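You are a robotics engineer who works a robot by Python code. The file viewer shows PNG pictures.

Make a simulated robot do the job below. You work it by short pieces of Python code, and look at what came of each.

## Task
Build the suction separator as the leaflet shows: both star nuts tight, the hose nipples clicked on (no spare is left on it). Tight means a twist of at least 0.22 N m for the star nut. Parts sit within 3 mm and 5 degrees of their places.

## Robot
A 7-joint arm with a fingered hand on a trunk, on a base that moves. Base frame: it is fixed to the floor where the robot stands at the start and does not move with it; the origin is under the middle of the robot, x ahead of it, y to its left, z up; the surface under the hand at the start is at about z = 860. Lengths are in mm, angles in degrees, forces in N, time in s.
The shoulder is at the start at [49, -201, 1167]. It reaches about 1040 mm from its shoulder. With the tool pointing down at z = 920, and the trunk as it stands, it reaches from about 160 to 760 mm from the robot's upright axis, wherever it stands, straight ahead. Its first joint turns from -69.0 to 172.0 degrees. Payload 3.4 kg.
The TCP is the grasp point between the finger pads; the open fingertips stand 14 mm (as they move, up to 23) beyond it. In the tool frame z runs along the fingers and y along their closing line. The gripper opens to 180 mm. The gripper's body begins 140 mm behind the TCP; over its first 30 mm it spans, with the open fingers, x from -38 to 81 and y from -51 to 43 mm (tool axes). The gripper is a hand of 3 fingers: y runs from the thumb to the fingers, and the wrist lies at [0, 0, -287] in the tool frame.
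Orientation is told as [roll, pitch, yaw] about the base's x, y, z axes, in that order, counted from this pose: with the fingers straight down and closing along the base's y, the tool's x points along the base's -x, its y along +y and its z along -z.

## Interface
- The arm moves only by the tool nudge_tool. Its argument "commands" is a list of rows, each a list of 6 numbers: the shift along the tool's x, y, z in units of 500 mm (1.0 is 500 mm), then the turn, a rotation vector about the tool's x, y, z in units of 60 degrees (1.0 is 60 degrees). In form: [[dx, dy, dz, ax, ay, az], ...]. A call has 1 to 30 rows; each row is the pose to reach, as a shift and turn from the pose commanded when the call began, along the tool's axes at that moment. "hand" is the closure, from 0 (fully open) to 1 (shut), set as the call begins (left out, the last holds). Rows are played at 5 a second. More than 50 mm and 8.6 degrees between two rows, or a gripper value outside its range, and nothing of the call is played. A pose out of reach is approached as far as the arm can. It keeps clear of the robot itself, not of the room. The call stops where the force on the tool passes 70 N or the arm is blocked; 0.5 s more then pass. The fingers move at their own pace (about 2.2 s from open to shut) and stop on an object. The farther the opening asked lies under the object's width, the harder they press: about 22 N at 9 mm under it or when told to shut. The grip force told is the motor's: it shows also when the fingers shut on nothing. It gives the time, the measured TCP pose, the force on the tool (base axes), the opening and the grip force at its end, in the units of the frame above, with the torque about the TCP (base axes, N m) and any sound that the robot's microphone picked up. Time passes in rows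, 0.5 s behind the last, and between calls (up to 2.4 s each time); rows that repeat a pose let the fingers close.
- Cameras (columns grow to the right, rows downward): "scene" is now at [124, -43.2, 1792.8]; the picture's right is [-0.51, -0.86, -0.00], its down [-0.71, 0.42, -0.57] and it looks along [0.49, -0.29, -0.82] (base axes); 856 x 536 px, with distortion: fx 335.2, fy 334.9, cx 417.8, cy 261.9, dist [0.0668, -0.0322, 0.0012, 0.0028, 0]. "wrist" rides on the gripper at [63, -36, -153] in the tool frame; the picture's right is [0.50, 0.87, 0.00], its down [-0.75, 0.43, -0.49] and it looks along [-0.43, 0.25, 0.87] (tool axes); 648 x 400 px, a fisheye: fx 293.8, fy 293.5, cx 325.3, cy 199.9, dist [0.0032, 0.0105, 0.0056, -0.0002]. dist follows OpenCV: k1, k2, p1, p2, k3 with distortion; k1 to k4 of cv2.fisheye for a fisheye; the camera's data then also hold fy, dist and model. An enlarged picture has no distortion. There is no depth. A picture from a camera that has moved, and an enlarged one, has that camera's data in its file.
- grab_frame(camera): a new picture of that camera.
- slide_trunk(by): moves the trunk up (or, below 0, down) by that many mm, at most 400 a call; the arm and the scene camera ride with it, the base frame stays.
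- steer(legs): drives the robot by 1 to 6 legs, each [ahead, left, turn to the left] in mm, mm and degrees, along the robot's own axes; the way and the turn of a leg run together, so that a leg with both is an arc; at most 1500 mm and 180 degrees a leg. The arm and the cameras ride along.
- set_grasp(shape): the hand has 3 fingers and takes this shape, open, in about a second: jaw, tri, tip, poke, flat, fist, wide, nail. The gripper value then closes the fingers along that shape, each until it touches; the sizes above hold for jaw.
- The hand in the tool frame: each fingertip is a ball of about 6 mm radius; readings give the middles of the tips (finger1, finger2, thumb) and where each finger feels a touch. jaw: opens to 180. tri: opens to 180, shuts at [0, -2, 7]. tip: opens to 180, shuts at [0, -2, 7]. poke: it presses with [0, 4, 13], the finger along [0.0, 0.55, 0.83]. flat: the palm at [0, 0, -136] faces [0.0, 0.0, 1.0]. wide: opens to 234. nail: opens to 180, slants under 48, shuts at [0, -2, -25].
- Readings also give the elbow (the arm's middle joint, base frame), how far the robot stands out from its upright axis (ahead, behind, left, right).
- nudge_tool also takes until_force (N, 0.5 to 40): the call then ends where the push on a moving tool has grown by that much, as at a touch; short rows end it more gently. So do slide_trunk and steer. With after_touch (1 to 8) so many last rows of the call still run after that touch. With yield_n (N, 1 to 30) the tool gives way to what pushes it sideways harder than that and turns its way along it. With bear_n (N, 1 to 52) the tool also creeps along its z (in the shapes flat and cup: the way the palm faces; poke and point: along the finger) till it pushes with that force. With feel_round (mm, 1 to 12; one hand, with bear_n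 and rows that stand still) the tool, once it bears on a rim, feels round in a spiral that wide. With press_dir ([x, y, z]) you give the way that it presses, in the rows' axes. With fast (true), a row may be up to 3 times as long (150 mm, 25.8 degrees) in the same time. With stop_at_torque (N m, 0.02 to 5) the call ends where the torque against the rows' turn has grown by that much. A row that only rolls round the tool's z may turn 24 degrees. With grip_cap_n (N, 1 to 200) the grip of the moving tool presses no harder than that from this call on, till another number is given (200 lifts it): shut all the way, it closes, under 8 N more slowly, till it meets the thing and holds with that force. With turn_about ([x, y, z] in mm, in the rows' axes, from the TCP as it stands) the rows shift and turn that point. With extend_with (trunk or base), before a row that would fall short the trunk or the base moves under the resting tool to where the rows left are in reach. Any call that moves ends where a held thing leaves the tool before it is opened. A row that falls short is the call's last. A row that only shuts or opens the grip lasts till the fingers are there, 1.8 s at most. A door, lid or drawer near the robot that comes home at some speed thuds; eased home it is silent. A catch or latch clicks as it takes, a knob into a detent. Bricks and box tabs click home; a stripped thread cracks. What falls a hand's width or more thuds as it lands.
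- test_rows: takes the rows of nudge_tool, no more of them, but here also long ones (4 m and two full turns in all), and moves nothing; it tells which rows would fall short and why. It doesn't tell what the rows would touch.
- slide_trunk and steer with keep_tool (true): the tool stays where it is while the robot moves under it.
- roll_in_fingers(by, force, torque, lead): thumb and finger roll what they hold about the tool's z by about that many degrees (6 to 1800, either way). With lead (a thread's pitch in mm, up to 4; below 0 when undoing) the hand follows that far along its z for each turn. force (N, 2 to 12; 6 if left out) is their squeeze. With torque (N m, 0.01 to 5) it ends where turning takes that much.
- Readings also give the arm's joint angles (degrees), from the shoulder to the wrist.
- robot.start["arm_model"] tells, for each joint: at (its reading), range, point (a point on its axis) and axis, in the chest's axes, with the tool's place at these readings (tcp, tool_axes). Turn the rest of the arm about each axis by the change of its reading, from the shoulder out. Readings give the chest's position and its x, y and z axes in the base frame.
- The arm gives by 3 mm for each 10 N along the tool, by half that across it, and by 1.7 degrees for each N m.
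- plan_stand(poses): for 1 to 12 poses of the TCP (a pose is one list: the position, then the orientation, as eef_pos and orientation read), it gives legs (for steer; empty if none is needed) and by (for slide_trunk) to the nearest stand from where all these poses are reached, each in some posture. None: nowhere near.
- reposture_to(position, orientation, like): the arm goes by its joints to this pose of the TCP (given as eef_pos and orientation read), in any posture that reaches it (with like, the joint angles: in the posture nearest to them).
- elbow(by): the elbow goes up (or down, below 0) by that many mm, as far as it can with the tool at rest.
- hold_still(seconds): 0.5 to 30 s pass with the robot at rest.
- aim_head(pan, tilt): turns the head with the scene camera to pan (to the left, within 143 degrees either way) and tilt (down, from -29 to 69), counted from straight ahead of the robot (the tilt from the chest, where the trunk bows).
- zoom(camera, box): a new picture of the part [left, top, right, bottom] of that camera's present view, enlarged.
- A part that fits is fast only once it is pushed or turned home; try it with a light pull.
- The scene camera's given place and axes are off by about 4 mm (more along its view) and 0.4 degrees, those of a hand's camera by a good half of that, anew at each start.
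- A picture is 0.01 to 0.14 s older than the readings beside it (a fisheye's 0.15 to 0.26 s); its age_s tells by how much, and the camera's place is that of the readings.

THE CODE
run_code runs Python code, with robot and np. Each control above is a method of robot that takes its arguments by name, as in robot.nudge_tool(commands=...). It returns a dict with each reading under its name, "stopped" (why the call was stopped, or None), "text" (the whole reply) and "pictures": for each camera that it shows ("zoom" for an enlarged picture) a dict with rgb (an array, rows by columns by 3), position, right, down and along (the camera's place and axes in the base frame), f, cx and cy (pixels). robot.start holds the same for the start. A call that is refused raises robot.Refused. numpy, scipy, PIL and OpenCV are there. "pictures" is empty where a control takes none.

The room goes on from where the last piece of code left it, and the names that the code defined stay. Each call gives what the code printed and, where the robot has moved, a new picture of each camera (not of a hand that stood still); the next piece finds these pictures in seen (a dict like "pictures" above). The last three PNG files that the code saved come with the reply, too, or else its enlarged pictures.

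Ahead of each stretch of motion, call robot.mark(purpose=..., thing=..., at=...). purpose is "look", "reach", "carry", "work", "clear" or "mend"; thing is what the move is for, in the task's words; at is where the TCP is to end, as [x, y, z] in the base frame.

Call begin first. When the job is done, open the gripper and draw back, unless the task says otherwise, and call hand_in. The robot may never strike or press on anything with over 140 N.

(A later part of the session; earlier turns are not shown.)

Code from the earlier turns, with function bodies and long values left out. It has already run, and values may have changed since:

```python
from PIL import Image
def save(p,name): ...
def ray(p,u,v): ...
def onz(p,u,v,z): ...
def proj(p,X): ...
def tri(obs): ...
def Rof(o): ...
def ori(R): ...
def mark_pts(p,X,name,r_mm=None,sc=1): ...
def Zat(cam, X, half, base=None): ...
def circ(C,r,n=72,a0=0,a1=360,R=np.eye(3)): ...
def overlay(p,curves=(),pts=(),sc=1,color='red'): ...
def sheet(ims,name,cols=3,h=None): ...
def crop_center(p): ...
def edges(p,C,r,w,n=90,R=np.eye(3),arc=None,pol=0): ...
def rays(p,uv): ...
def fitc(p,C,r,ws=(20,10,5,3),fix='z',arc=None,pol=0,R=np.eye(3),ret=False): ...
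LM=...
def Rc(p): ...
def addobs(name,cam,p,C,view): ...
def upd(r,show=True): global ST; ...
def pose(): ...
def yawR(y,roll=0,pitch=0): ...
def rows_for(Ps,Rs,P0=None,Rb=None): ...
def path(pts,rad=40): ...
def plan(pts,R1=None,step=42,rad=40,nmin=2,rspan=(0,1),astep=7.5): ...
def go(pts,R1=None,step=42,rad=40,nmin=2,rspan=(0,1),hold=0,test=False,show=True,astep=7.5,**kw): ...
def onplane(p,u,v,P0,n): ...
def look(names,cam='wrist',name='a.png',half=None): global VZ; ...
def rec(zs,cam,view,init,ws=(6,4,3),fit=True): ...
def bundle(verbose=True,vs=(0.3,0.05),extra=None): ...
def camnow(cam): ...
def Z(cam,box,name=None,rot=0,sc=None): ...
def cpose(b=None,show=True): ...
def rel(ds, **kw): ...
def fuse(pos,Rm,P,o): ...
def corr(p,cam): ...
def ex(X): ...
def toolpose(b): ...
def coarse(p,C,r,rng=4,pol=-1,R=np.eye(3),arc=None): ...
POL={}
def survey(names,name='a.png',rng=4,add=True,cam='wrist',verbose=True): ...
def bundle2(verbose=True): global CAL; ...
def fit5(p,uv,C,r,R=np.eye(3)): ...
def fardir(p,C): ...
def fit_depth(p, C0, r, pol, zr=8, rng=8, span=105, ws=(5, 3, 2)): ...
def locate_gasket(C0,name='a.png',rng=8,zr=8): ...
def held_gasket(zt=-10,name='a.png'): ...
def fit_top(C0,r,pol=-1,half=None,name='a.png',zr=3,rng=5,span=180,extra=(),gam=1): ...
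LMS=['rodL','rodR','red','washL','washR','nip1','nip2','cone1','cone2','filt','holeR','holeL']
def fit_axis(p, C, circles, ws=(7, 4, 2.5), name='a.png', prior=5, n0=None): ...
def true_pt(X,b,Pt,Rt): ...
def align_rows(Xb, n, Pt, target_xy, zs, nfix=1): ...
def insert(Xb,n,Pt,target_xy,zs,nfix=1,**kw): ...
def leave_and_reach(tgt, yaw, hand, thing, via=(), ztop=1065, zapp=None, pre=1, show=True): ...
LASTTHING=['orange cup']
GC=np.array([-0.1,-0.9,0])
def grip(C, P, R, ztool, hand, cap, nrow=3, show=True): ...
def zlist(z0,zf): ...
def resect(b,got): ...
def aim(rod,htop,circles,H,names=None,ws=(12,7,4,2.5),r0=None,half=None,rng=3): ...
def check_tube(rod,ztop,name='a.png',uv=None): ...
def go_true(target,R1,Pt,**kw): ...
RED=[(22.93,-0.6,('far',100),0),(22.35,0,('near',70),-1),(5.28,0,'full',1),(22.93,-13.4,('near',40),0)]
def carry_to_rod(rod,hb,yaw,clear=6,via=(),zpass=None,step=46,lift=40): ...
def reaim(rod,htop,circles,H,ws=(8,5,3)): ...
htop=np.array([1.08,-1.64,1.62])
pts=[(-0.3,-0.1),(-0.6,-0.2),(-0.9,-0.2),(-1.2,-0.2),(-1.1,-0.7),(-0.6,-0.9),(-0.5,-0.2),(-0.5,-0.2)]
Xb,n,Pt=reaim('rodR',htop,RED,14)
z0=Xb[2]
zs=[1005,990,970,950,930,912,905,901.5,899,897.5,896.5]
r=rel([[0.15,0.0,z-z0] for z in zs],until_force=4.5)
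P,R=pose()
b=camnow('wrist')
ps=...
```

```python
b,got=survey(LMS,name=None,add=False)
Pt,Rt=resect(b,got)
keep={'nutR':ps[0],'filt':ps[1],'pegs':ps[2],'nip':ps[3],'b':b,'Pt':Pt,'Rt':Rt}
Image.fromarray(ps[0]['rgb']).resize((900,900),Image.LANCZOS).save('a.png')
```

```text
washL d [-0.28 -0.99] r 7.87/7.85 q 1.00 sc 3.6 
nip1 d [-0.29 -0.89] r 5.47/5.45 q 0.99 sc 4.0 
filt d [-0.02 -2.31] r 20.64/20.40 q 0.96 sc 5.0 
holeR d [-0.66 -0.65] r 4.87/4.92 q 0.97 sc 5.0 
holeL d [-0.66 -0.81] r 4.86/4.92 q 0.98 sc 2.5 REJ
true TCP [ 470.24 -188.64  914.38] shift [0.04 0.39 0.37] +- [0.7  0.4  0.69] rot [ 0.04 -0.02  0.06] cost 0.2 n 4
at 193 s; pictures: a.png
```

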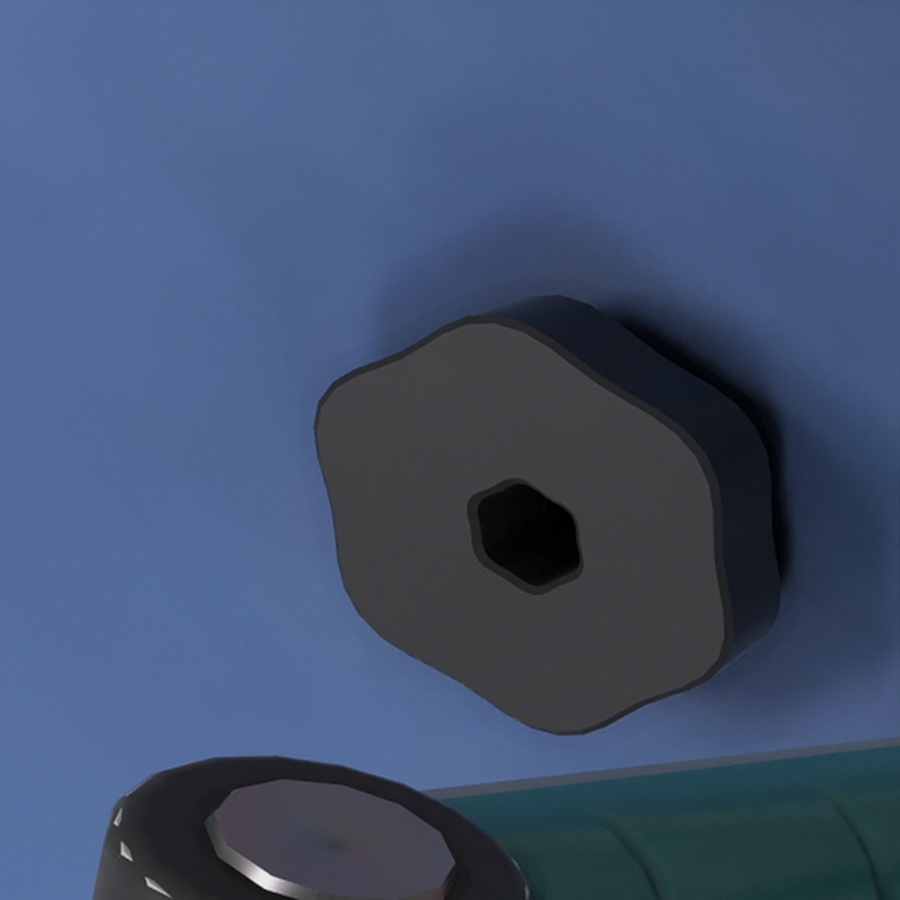

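```python
LASTTHING[0]='red disc'
Cf=LM['filt'][0].copy()
tgt=Cf-yawR(0)@(GC+[0,0,-3])
leave_and_reach(tgt,0,0.63,'white filter',ztop=1066)
P,R=pose()
r=go([[P[0]+2,P[1]+30,1072],[tgt[0],20,1068],[tgt[0],tgt[1],1010],tgt],yawR(0),step=46,rad=60,hold=1)
C,P,R,p=fit_top(Cf,20.4,pol=-1,extra=[(5.28,0),(20.9,-54)],half=34)
```

```text
t: 199.1
eef_pos: [491.6, 177.2, 918.8]
orientation: [0.4, 0.2, 0.1]
contact_force: [0.5, 0.9, -1.1]
torque: [-0.02, 0.02, -0.02]
finger_gap: 67.1
grip_force: 0.1
fingertips: [[33.8, 19.2, 6.8], [-34.0, 19.5, 7.6], [0.0, -40.3, 7.1]]
joint angles: [76.9, 41.9, -90.6, 136.7, 75.6, -90.6, 4.6]
joints allow a turn about the tool's z of: [170.0, -180.0]
robot x, y, heading: [101.1, 253.4, -0.1]
chest position: [106.4, 248.4, 1286.0]
centre [493.3  177.33 916.42] q 0.88 tool [-1.46  0.01  2.06]
at 199 s; pictures: scene, wrist, a.png
```

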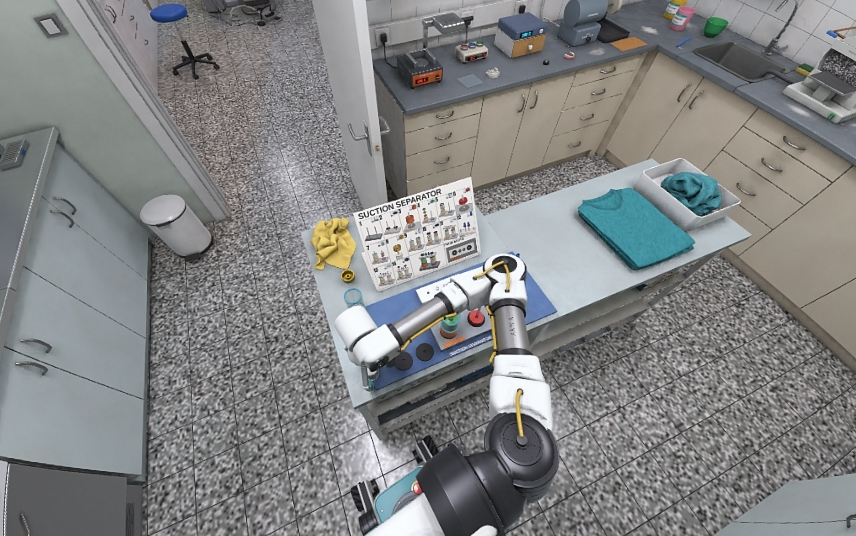

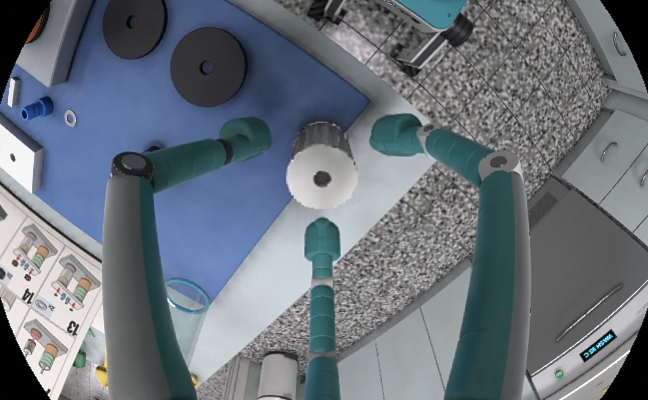

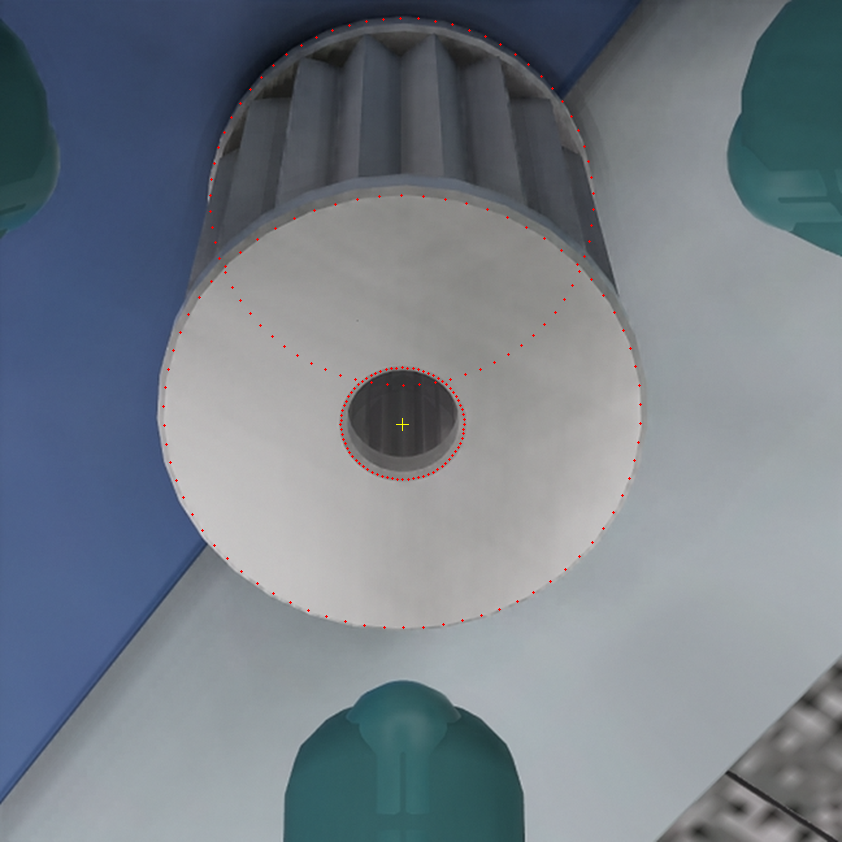

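```python
b,got=survey([k for k in LMS if k!='filt'],name=None,add=False)
Pt,Rt=resect(b,got)
p=Zat('wrist',Cf-[0,0,20],36,b)
o=p['position']
P,R=toolpose(b)
for z in [920.9+P[2]-Pt[2]]:
    d=C-o; C1=o+d*(z-o[2])/d[2]
    for r0,pol in [(19.8,-1),(20.4,-1),(5.1,1),(4.6,1)]:
        try:
            C2,r2,q=fitc(p,C1,r0,ws=(3,2,1.5),pol=pol); print(z,r0,C2,r2,q)
        except Exception as e: print(e)
overlay(p,[circ(C1,19.8),circ(C1-[0,0,.6],20.4),circ(C1-[0,0,53.4],20.4),circ(C1,5.28)],[C1],sc=1.6).save('a.png')
print(C1)
```

```text
washL d [ 0.22 -0.76] r 7.85/7.85 q 1.00 sc 5.0 
nip1 d [ 0.05 -0.58] r 5.48/5.45 q 1.00 sc 4.6 
holeL d [-0.08  0.  ] r 4.89/4.92 q 1.00 sc 5.0 
true TCP [491.85 178.15 918.47] shift [ 0.    0.84 -0.02] +- [0.8  0.96 1.05] rot [-0.03 -0.06 -0.07] cost 0.8 n 3
920.9181693421285 19.8 [491.45 176.31 920.92] 19.825728774368013 0.9101123595505618
920.9181693421285 20.4 [491.17 176.01 920.92] 20.250584146302824 0.918918918918919
920.9181693421285 5.1 [491.62 176.39 920.92] 5.116348659069458 0.7951807228915663
920.9181693421285 4.6 [491.19 176.17 920.92] 4.6528572036223 0.9555555555555556
[491.43 176.26 920.92]
at 199 s; pictures: a.png
```

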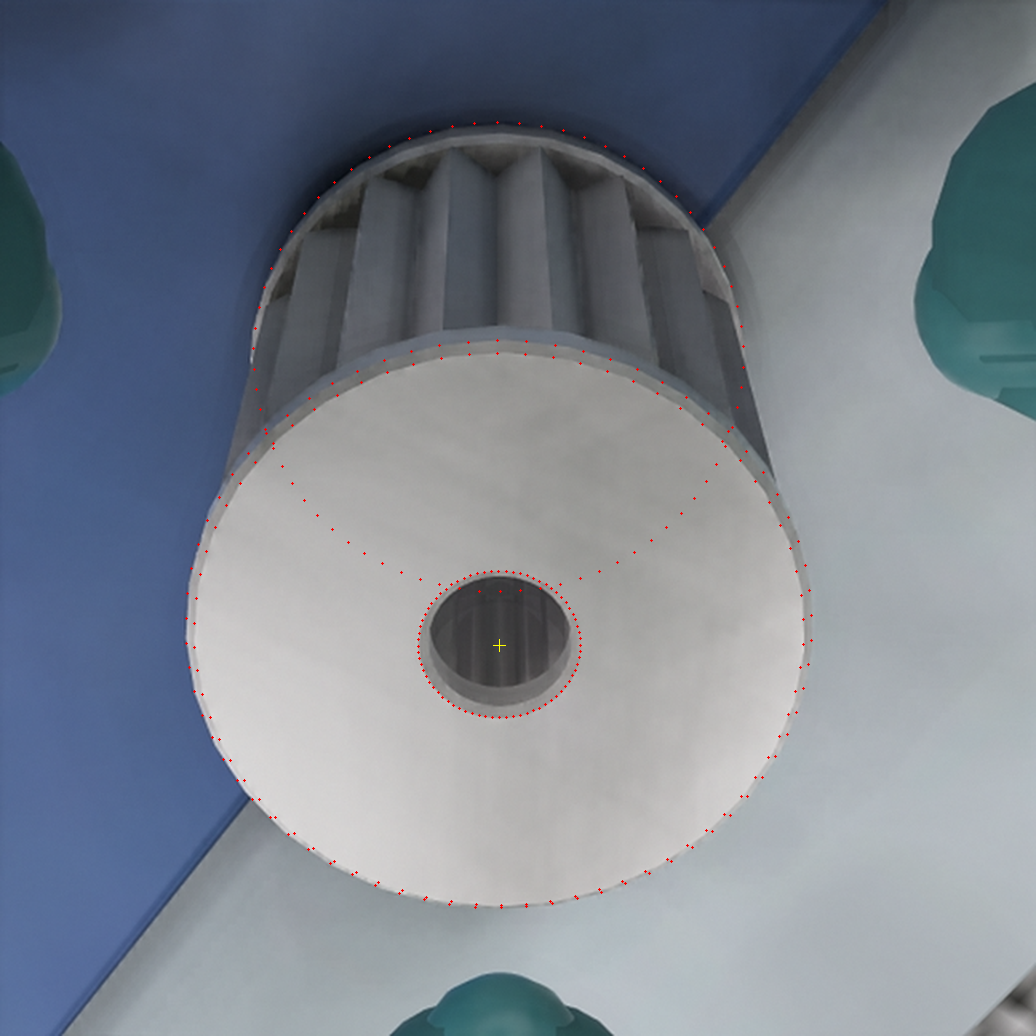

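```python
for hb in [52.0,52.5,53,53.4]:
    FILT=[(20.4,-0.6,('far',100),0),(19.85,0,('near',70),-1),(4.68,-0.6,('near',70),1),(20.4,-hb,('near',75),0)]
    c,n=fit_axis(p,C1,FILT,ws=(4,2.5,2),name=None)
```

```text
top [491.65 176.39 920.35] tilt [-0.51 -0.3 ] med 0.040
top [491.56 176.35 920.61] tilt [-0.13 -0.01] med 0.036
top [491.59 176.37 920.54] tilt [-0.06 -0.1 ] med 0.037
top [491.62 176.38 920.45] tilt [-0.05 -0.21] med 0.035
at 199 s; pictures: none, as the robot has not moved
```

```python
FILT=[(20.4,-0.6,('far',100),0),(19.85,0,('near',70),-1),(4.68,-0.6,('near',70),1),(20.4,-52.8,('near',75),0)]
C=np.array([491.56,176.35,920.7]); P,R=toolpose(b)
LMS.remove('filt')
robot.mark(purpose='reach',thing='white filter',at=list(map(float,C-R@(GC+[0,0,-2.5]))))
r=grip(C,P,R,-2.5,0.84,7,nrow=6)
b=camnow('wrist'); P,R=toolpose(b)
p=Zat('wrist',C-[0,0,18],32,b)
c,n=fit_axis(p,P+R@(GC+[0,0,-2.5]),FILT,ws=(8,5,3))
print(R.T@(c-P))
```

```text
t: 201.5
eef_pos: [489.7, 179.3, 919.3]
orientation: [0.4, 0.2, 0.1]
contact_force: [0.0, -0.6, 0.0]
mean force: [-0.01, -0.18, -0.16]
torque: [0.01, 0.0, -0.01]
finger_gap: 39.1
grip_force: 7.0
fingertips: [[21.5, 12.4, 7.4], [-21.4, 12.0, 6.8], [0.0, -24.0, 6.2]]
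touch: [[18.6, 11.5, 6.9], [-16.4, 10.7, 6.7], [0.2, -19.9, 5.7]]
joint angles: [76.9, 41.8, -90.6, 136.8, 75.5, -90.6, 4.8]
joints allow a turn about the tool's z of: [170.0, -180.0]
robot x, y, heading: [101.0, 253.4, -0.1]
chest position: [106.4, 248.4, 1286.0]
top [489.21 177.55 923.45] tilt [ 0.25 -0.46] med 0.022
[ 0.8  -1.67 -4.43]
at 202 s; pictures: scene, wrist, a.png
```

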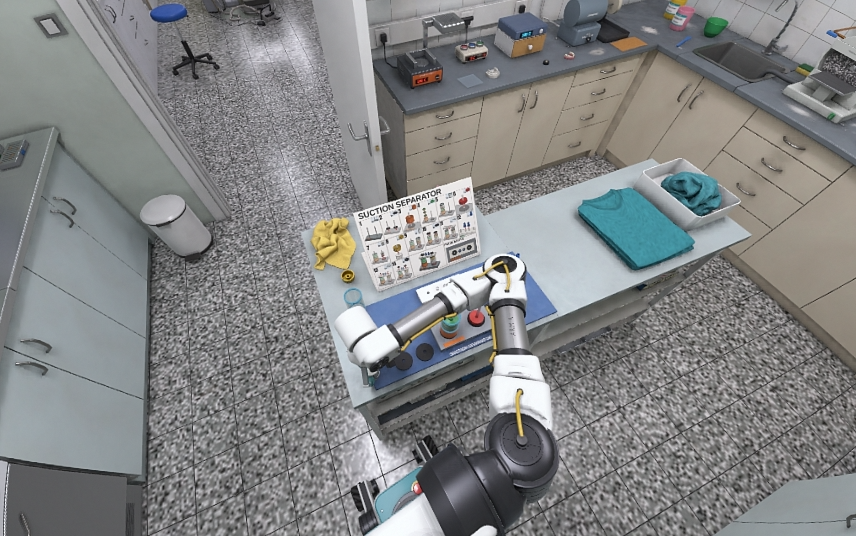

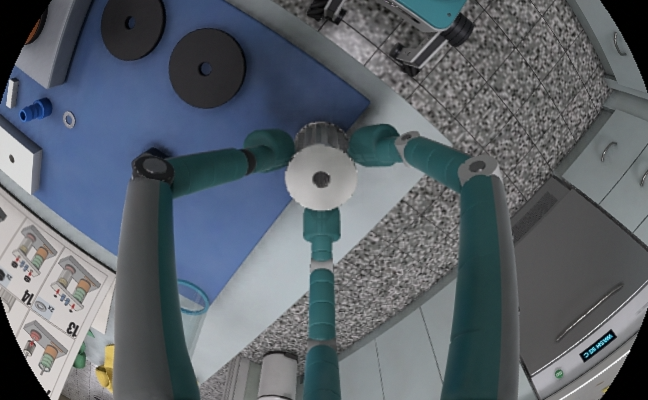

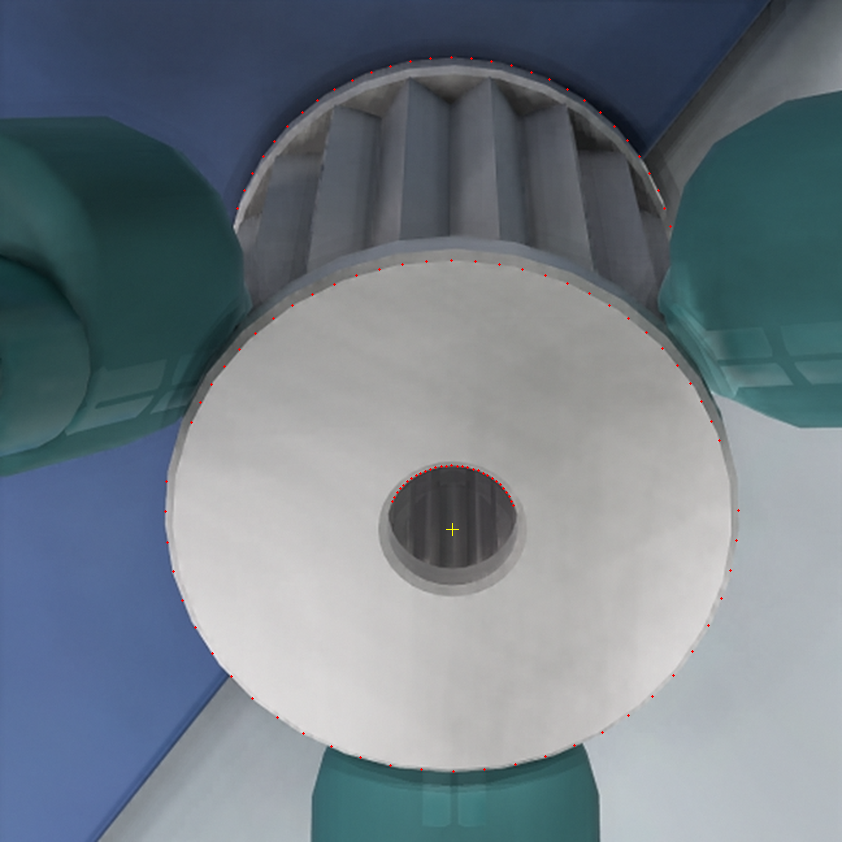

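```python
b2,got=survey(['washL','nip1','holeL','holeR'],name=None,add=False)
Pt,Rt=resect(b2,got); P,R=toolpose(b2)
p=Zat('wrist',C-[0,0,18],32,b2); o=p['position']
c,n=fit_axis(p,P+R@(GC+[0,0,-2.5]),FILT,ws=(8,5,3),name=None)
z=920.9+P[2]-Pt[2]
d=c-o; C1=o+d*(z-o[2])/d[2]; print(C1,R.T@(C1-P), 'scale',(z-o[2])/d[2])
for r0,dz,pol,arc in [(20.0,0,-1,None),(20.6,-.6,-1,None),(5.3,0,1,None),(4.7,-.6,1,None)]:
    C2,r2,q=fitc(p,C1+[0,0,dz],r0,ws=(3,2,1.5),pol=pol); print(r0,C2,r2,q)
```

```text
washL d [ 0.35 -0.34] r 7.92/7.85 q 1.00 sc 5.0 
nip1 d [ 0.43 -0.81] r 5.53/5.45 q 1.00 sc 4.5 
holeL d [ 0.69 -0.21] r 4.95/4.92 q 1.00 sc 5.0 
true TCP [490.42 179.28 918.43] shift [ 0.43  0.03 -0.6 ] +- [0.8  0.93 1.07] rot [-0.01 -0.02 -0.11] cost 0.8 n 3
top [489.21 177.55 923.45] tilt [ 0.25 -0.46] med 0.022
[490.02 178.02 921.5 ] [-0.02 -1.22 -2.48] scale 1.013280068322939
20.0 [490.1  178.02 921.5 ] 20.178186185137427 0.8735632183908046
20.6 [490.02 178.05 920.9 ] 20.754785638907965 0.9866666666666667
5.3 [490.01 178.03 921.5 ] 5.358953768560599 0.9659090909090909
4.7 [490.01 178.02 920.9 ] 4.7429311802583864 0.9555555555555556
at 202 s; pictures: 739_zoom.png, 740_zoom.png, 741_zoom.png
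```

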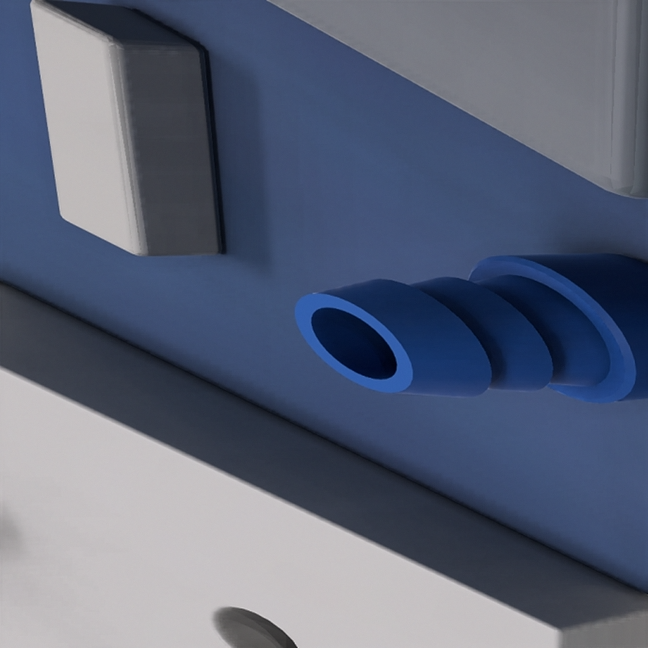

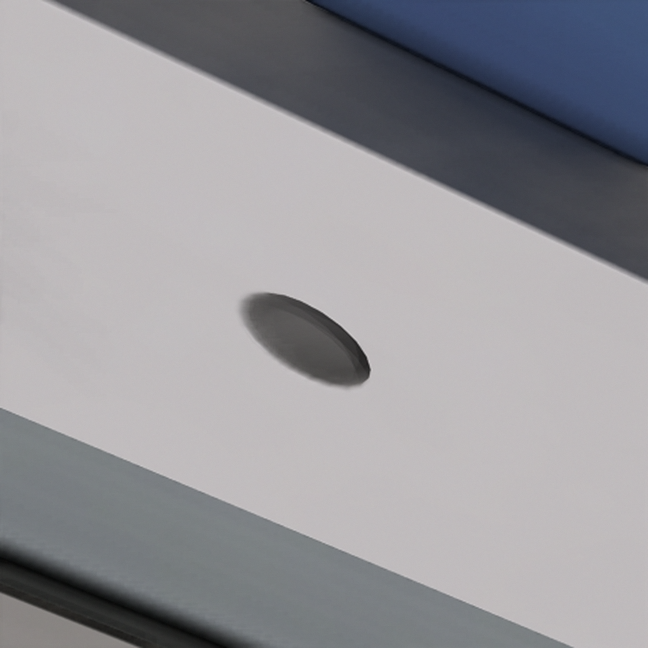

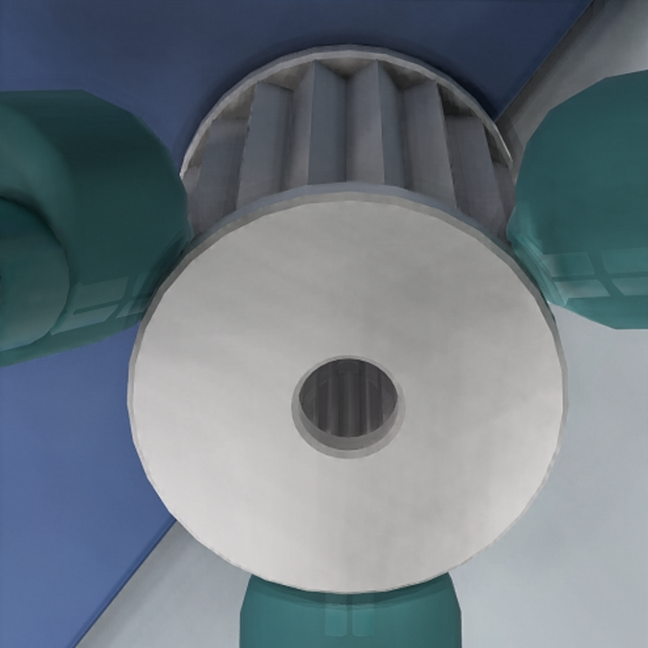

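```python
htop=np.array([0.35,-1.45,-3.3]); hb=htop+[0,0,53.6]
tgt=LM['rodR'][0]+[0,0,6]-yawR(0)@hb
robot.mark(purpose='carry',thing='white filter',at=list(map(float,tgt)))
P,R=pose()
r=go([[P[0],P[1],P[2]+60],[P[0]-2,P[1]-70,1108],[tgt[0],tgt[1],1110],tgt],yawR(0),step=46,rad=60,hold=2)
s=1.006
FILT=[(20.4*s,-0.6,('far',100),0),(19.85*s,0,('near',70),-1),(4.68*s,-0.6,('near',70),1),(20.4*s,-52.8*s,('near',75),0)]
Xb,n,Pt=reaim('rodR',htop,FILT,53.6)
ps=Zat('scene',LM['rodR'][0]+[0,0,15],50)
Image.fromarray(ps['rgb']).save('b.png')
```

```text
t: 204.8
eef_pos: [469.9, -188.0, 1093.8]
orientation: [0.0, 0.1, 0.1]
contact_force: [0.2, 0.1, 0.1]
mean force: [0.15, -0.32, -0.4]
torque: [0.02, 0.0, 0.0]
finger_gap: 39.1
grip_force: 7.0
fingertips: [[21.5, 12.4, 7.4], [-20.2, 12.1, 7.3], [0.0, -24.0, 6.2]]
touch: [[17.0, 11.1, 6.8], [-17.1, 10.1, 6.0], [-0.2, -19.4, 5.2]]
joint angles: [88.1, 91.2, -69.4, 131.3, 101.6, -103.5, -48.8]
joints allow a turn about the tool's z of: [220.0, -120.0]
robot x, y, heading: [101.0, 253.5, -0.1]
chest position: [105.1, 244.8, 1285.2]
true TCP [ 469.06 -187.98 1093.78] shift [-0.74 -0.16 -0.15] +- [0.32 0.63 0.54] rot [0.02 0.02 0.07] cost 0.2 n 4
['rodL', 'washL', 'nip1', 'holeR']
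top [ 469.39 -189.03 1097.32] tilt [-0.36 -0.92] med 0.021
in tool [ 0.43 -1.21 -3.4 ] top-rod [-0.34  1.26 59.18] bottom-rod [0.51 0.94 5.59] n [-0.02  0.01  1.  ]
at 205 s; pictures: scene, wrist, a.png, b.png
```

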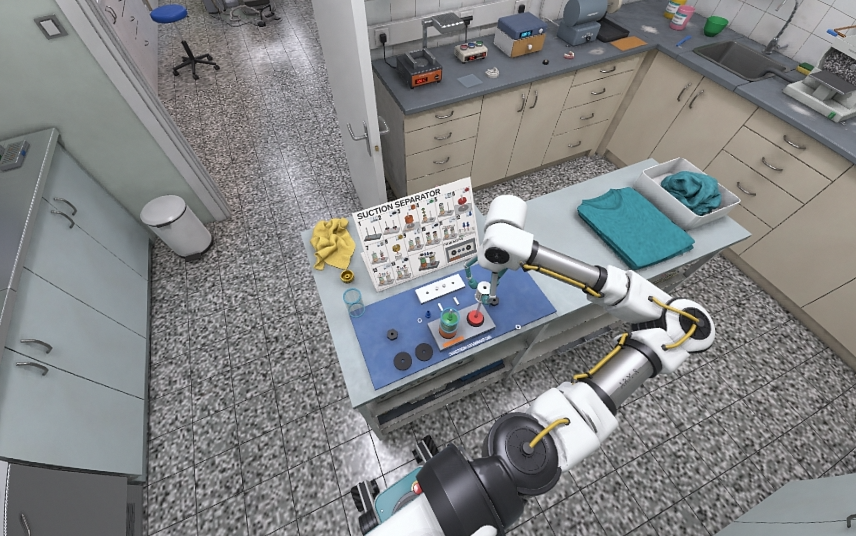

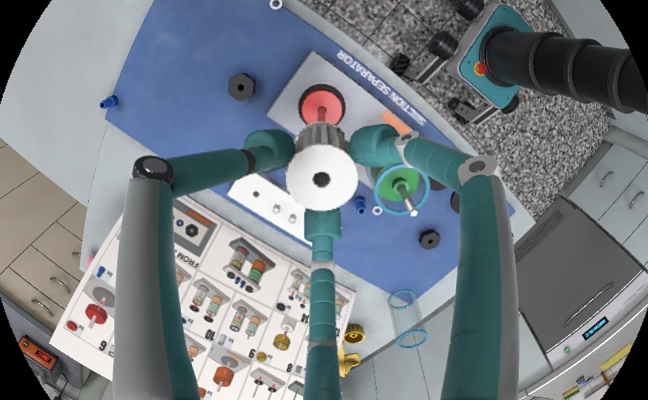

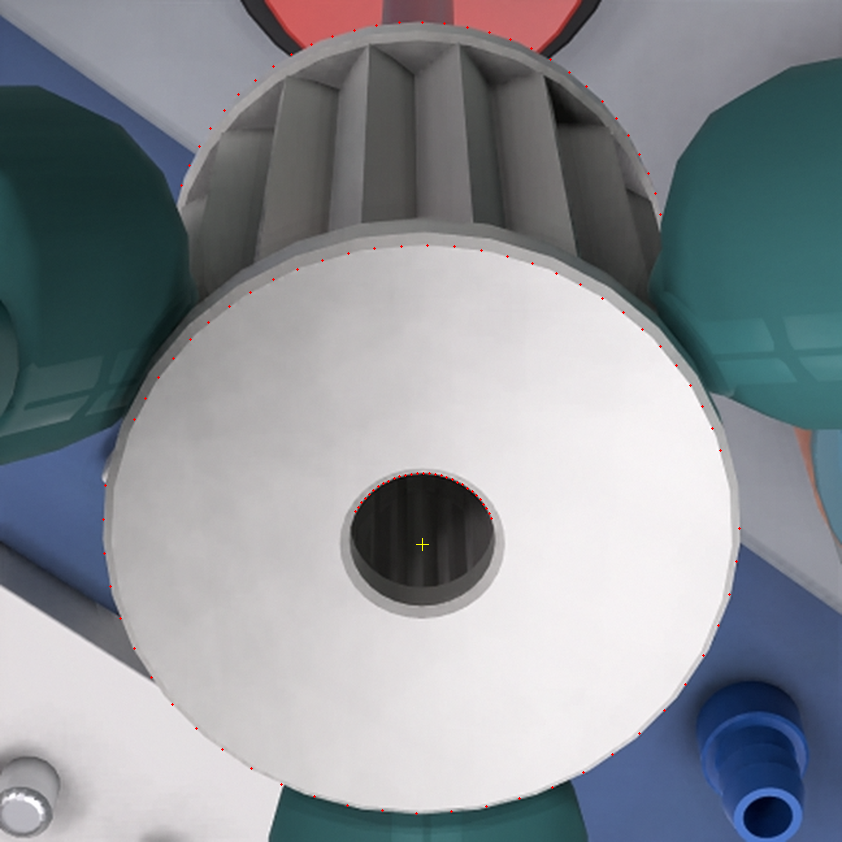

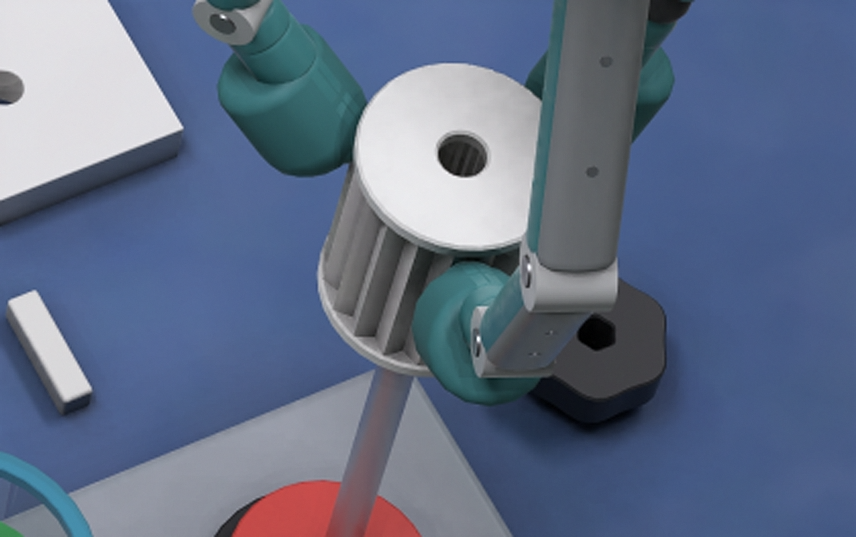

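```python
from scipy.ndimage import map_coordinates, gaussian_filter1d
def latdir(p,xy):
    d=np.r_[xy[:2],0]-np.r_[p['position'][:2],0]; d/=np.linalg.norm(d); return np.array([-d[1],d[0],0.])
def shaft_off(p,xy,z0,z1,r=4.0,w=1.6,verbose=True):
    u=latdir(p,xy); im=p['rgb'].astype(float); ss=np.arange(-r-w-1,r+w+1,0.02); acc=0
    for z in np.linspace(z0,z1,15):
        uv=proj(p,np.r_[xy[:2],z]+ss[:,None]*u)
        acc=acc+np.stack([map_coordinates(im[...,c],[uv[:,1],uv[:,0]],order=1,mode='nearest') for c in range(3)],1)
    g=np.linalg.norm(gaussian_filter1d(acc/15,5,axis=0,order=1),axis=1); e=[]
    for sg in (-1,1):
        m=np.abs(ss-sg*r)<w; e.append(ss[m][np.argmax(g[m])])
    if verbose: print('shaft',z0,z1,'off %.2f r %.2f'%((e[0]+e[1])/2,(e[1]-e[0])/2))
    return (e[0]+e[1])/2,u
rodR=LM['rodR'][0]
bs=camnow('scene'); ps=Zat('scene',rodR+[0,0,-10],45,bs)
for z0,z1 in [(990,1000),(970,985),(950,965)]: off,us=shaft_off(ps,rodR,z0,z1)
print(us)
top=Xb+53.6*n
ps2=Zat('scene',top-[0,0,20],40,bs)
C1,sc=coarse(ps2,top,5.3,4,1); C2,r2,q=fitc(ps2,C1,5.3,ws=(5,3,2),pol=1); print('bore',C2-rodR,r2,q,(C2-rodR)@us)
C3,r3,q=fitc(ps2,C2,20.3,ws=(6,3,2),pol=-1); print('top',C3-rodR,r3,q,(C3-rodR)@us)
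print('wrist est top',(top-rodR)@us,'bottom',(Xb-rodR)@us)
bb=C2-53.0*n
overlay(ps2,[circ(C2,5.3),circ(C2-[0,0,.6],20.55),circ(bb,20.55)],[C2],sc=1.5).save('a.png')
b=camnow('wrist'); pw=Zat('wrist',rodR+[0,0,-90],25,b)
for z0,z1 in [(925,940),(945,960)]: off,uw=shaft_off(pw,rodR,z0,z1)
P,R=toolpose(b); c=P+R@np.array([0.43,-1.21,-3.4]); print(uw,'top',(c-rodR)@uw,'bottom',(c-53.6*n-rodR)@uw)
```

```text
shaft 990 1000 off 0.09 r 3.99
shaft 970 985 off 0.12 r 3.98
shaft 950 965 off 0.14 r 3.96
[0.78 0.63 0.  ]
bore [-0.72  0.7  59.18] 4.704511055600833 1.0 -0.12562701467742107
top [-0.75  0.59 59.18] 20.626445052466615 0.9402985074626866 -0.21898898575834325
wrist est top 0.5246904251220061 bottom 0.9850312676658952
shaft 925 940 off 0.15 r 4.45
shaft 945 960 off -0.32 r 3.90
[-0.47  0.88  0.  ] top 1.0677955645215662 bottom 0.39095045225044656
at 205 s; pictures: a.png
```

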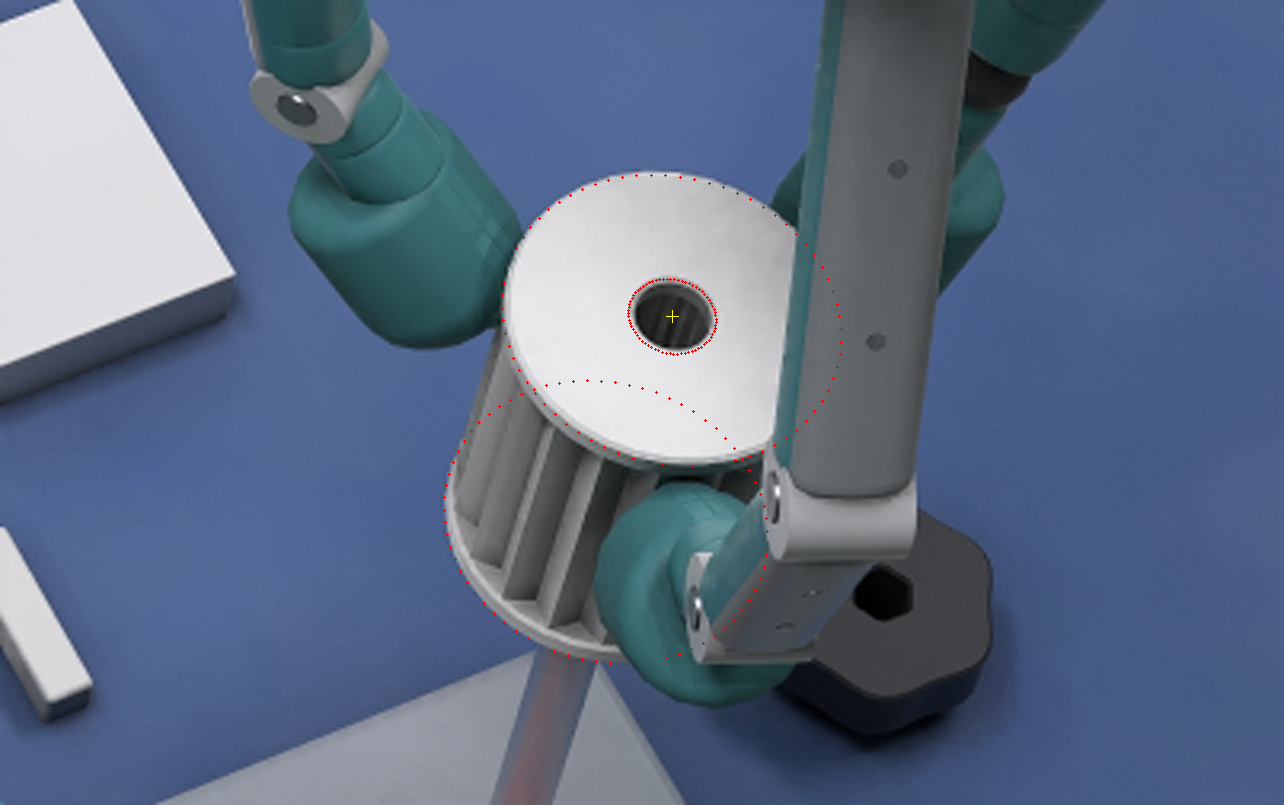

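```python
Xb2=np.r_[rodR[:2]+[-0.34,0.5],Xb[2]]
robot.mark(purpose='carry',thing='white filter',at=[469.5,-189.2,962.0])
r=insert(Xb2,np.array([-0.014,0.007,1.]),Pt,rodR,zlist(Xb[2],912),until_force=4)
print(r['stopped'])
P,R=pose(); print('bottom z',P[2]-50.3)
```

```text
t: 207.5
eef_pos: [469.5, -190.8, 1067.4]
orientation: [0.1, 0.4, 0.1]
contact_force: [-0.1, -1.4, -0.6]
torque: [-0.03, 0.0, 0.0]
finger_gap: 39.1
grip_force: 7.4
fingertips: [[20.9, 12.4, 6.4], [-20.2, 12.1, 7.3], [0.0, -24.0, 6.2]]
touch: [[17.1, 11.5, 6.0], [-17.4, 9.5, 6.4], [0.0, -19.7, 5.7]]
joint angles: [85.1, 92.0, -71.1, 131.6, 99.0, -100.0, -49.7]
joints allow a turn about the tool's z of: [220.0, -120.0]
robot x, y, heading: [101.0, 253.4, -0.1]
chest position: [105.0, 245.2, 1285.1]
stopped in row 11: the force on the tool changed by as much as was asked; the commanded pose now lies on the row's line, as far along as the tool got
stopped in row 11: the force on the tool changed by as much as was asked; the commanded pose now lies on the row's line, as far along as the tool got
bottom z 1017.1000000000001
at 208 s; pictures: scene, wrist
```

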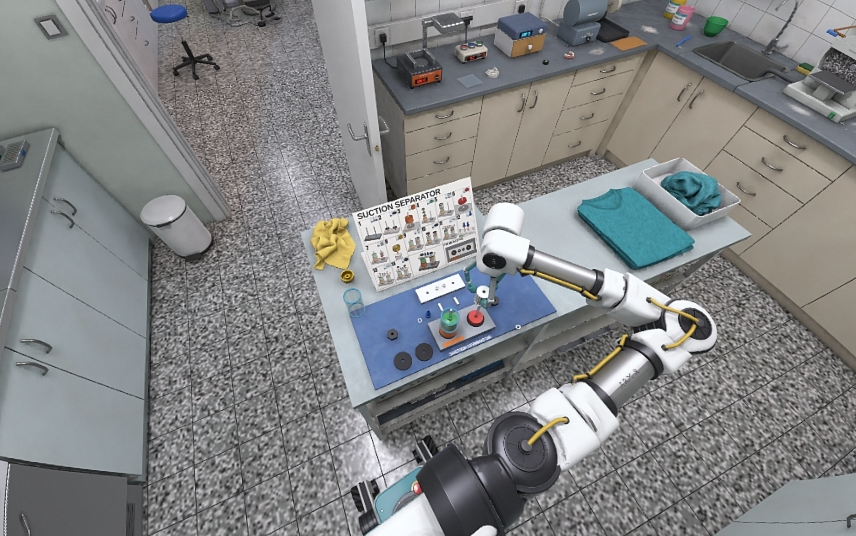

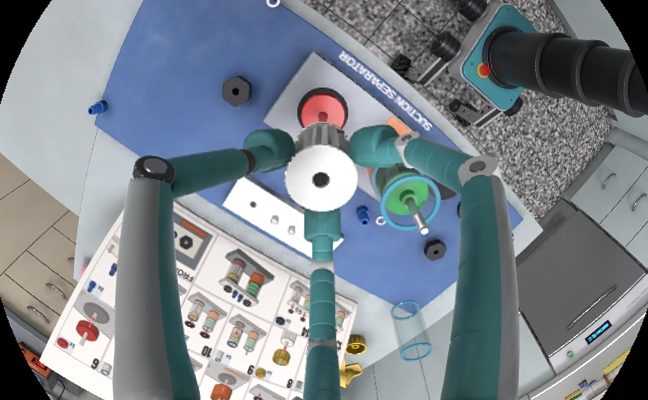

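```python
def two_view(rod,htop,circles,H,rtop,rb=4.7,zs=(965,990),zw=(925,945)):
    ro=LM[rod][0]
    Xb,n,Pt=reaim(rod,htop,circles,H)
    top=Xb+H*n
    bs=camnow('scene'); ps=Zat('scene',ro+[0,0,-40],45,bs); off,us=shaft_off(ps,ro,*zs)
    ps2=Zat('scene',top-[0,0,H/3],max(30,H*.75),bs)
    C1,sc=coarse(ps2,top,rtop,4,-1); C3,r3,q=fitc(ps2,C1,rtop,ws=(6,3,2),pol=-1)
    print('scene top lat %.2f (r %.2f q %.2f), wrist says %.2f'%((C3-ro)@us-off,r3,q,(top-ro)@us))
    overlay(ps2,[circ(C3,r3),circ(C3-H*n+[0,0,.6],r3)],[C3],sc=1.3).save('b.png')
    return Xb,n,Pt,us,(C3-ro)@us-off-(top-ro)@us
Xb,n,Pt,us,du=two_view('rodR',htop,FILT,53.6,20.6)
print(Xb-rodR+us*du)
```

```text
true TCP [ 469.94 -190.19 1067.49] shift [0.34 0.35 0.15] +- [0.24 0.61 0.35] rot [ 0.03  0.   -0.02] cost 0.3 n 5
['rodL', 'washL', 'nip1', 'nip2', 'holeR']
top [ 469.47 -192.03 1071.43] tilt [0.75 0.11] med 0.019
in tool [ 0.17 -1.48 -4.09] top-rod [ 0.82 -1.22 33.58] bottom-rod [  0.71  -0.5  -20.01] n [ 0.   -0.01  1.  ]
shaft 965 990 off 0.16 r 3.96
scene top lat -0.72 (r 20.36 q 0.97), wrist says -0.13
[  0.25  -0.87 -20.01]
at 208 s; pictures: a.png, b.png
```

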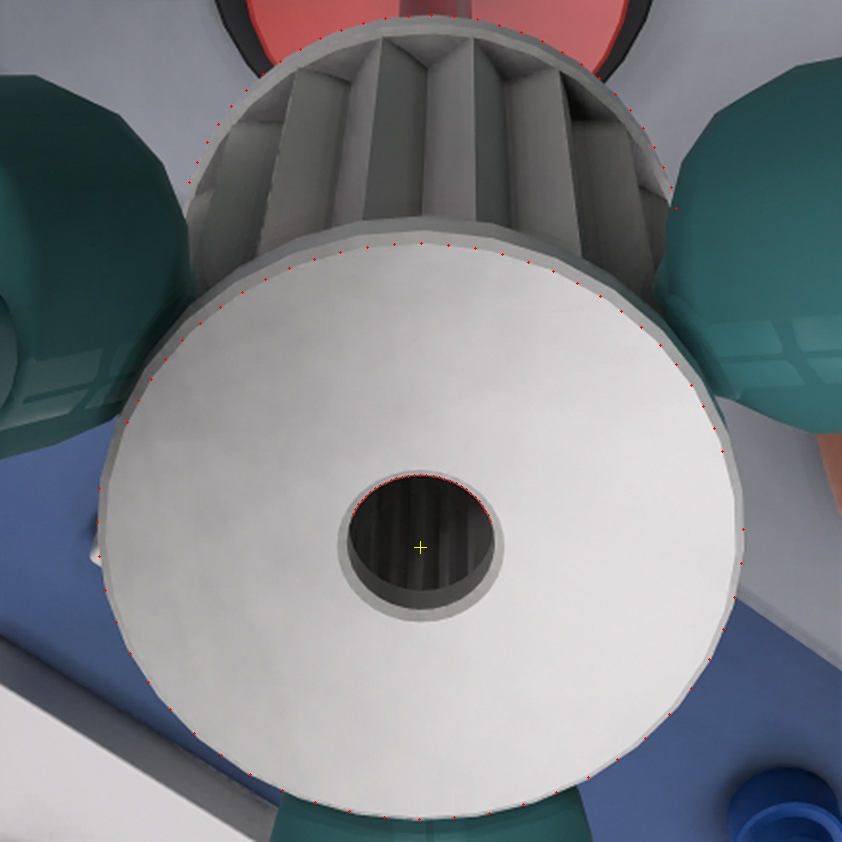

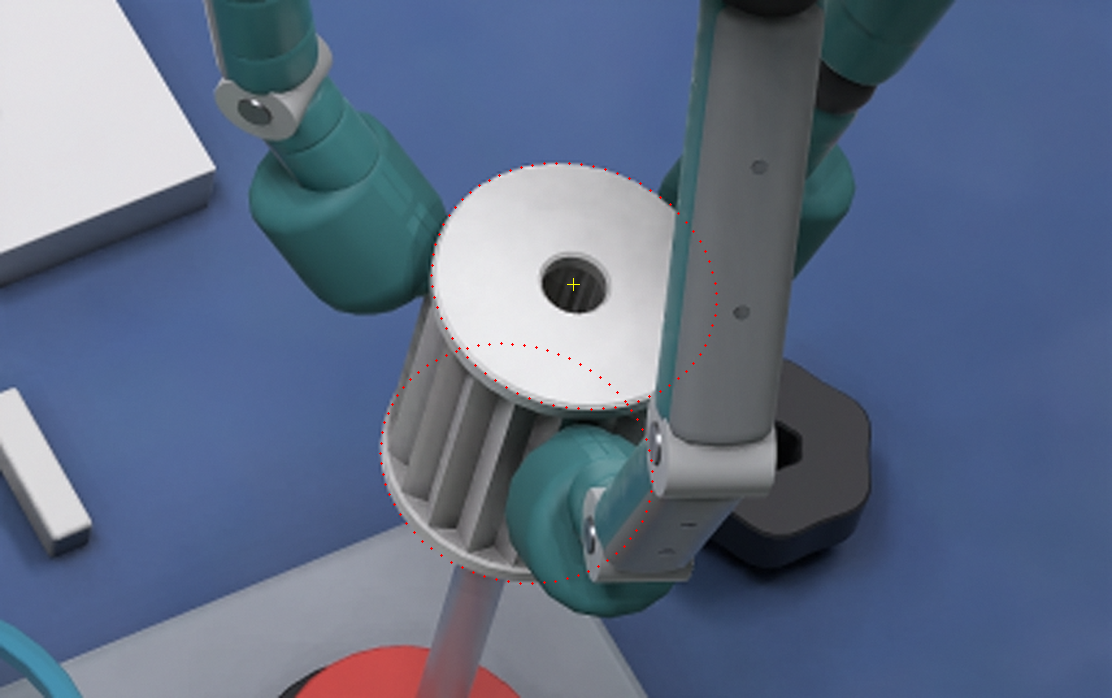

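```python
robot.mark(purpose='mend',thing='white filter',at=[469.3,-189.2,1060])
pts=[(-0.15,0.6),(-0.3,1.1),(-0.4,1.6),(-0.5,2.0),(-0.4,2.0),(-0.4,1.5),(-0.4,1.4)]
r=rel([[x,y,0] for x,y in pts],bear_n=1.5)
print(r['stopped'])
Xb,n,Pt,us,du=two_view('rodR',htop,FILT,53.6,20.6)
print(Xb-rodR+us*du)
```

```text
t: 209.2
eef_pos: [468.9, -188.0, 1064.6]
orientation: [0.1, 0.4, 0.1]
contact_force: [0.3, -0.5, -0.7]
torque: [-0.06, -0.01, -0.01]
finger_gap: 39.1
grip_force: 6.9
fingertips: [[20.9, 12.4, 6.4], [-20.2, 12.1, 7.3], [0.0, -24.0, 6.2]]
touch: [[17.1, 11.5, 5.6], [-16.7, 10.8, 7.8], [0.0, -20.2, 6.2]]
joint angles: [84.8, 92.0, -71.3, 132.0, 98.7, -99.7, -49.4]
joints allow a turn about the tool's z of: [220.0, -120.0]
robot x, y, heading: [101.0, 253.4, -0.1]
chest position: [105.3, 244.8, 1285.2]
None
true TCP [ 469.19 -188.11 1064.66] shift [ 0.24 -0.15  0.03] +- [0.24 0.6  0.35] rot [ 0.    0.09 -0.02] cost 0.4 n 5
['rodL', 'washL', 'nip1', 'nip2', 'holeR']
top [ 468.75 -189.45 1068.5 ] tilt [-0.09 -0.2 ] med 0.020
in tool [ 0.23 -1.49 -3.87] top-rod [ 0.01  0.85 30.54] bottom-rod [  0.11   0.76 -23.06] n [-0.  0.  1.]
shaft 965 990 off 0.05 r 3.95
scene top lat 0.17 (r 20.47 q 0.97), wrist says 0.54
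[ -0.18   0.53 -23.06]
at 209 s; pictures: scene, wrist, a.png, b.png
```

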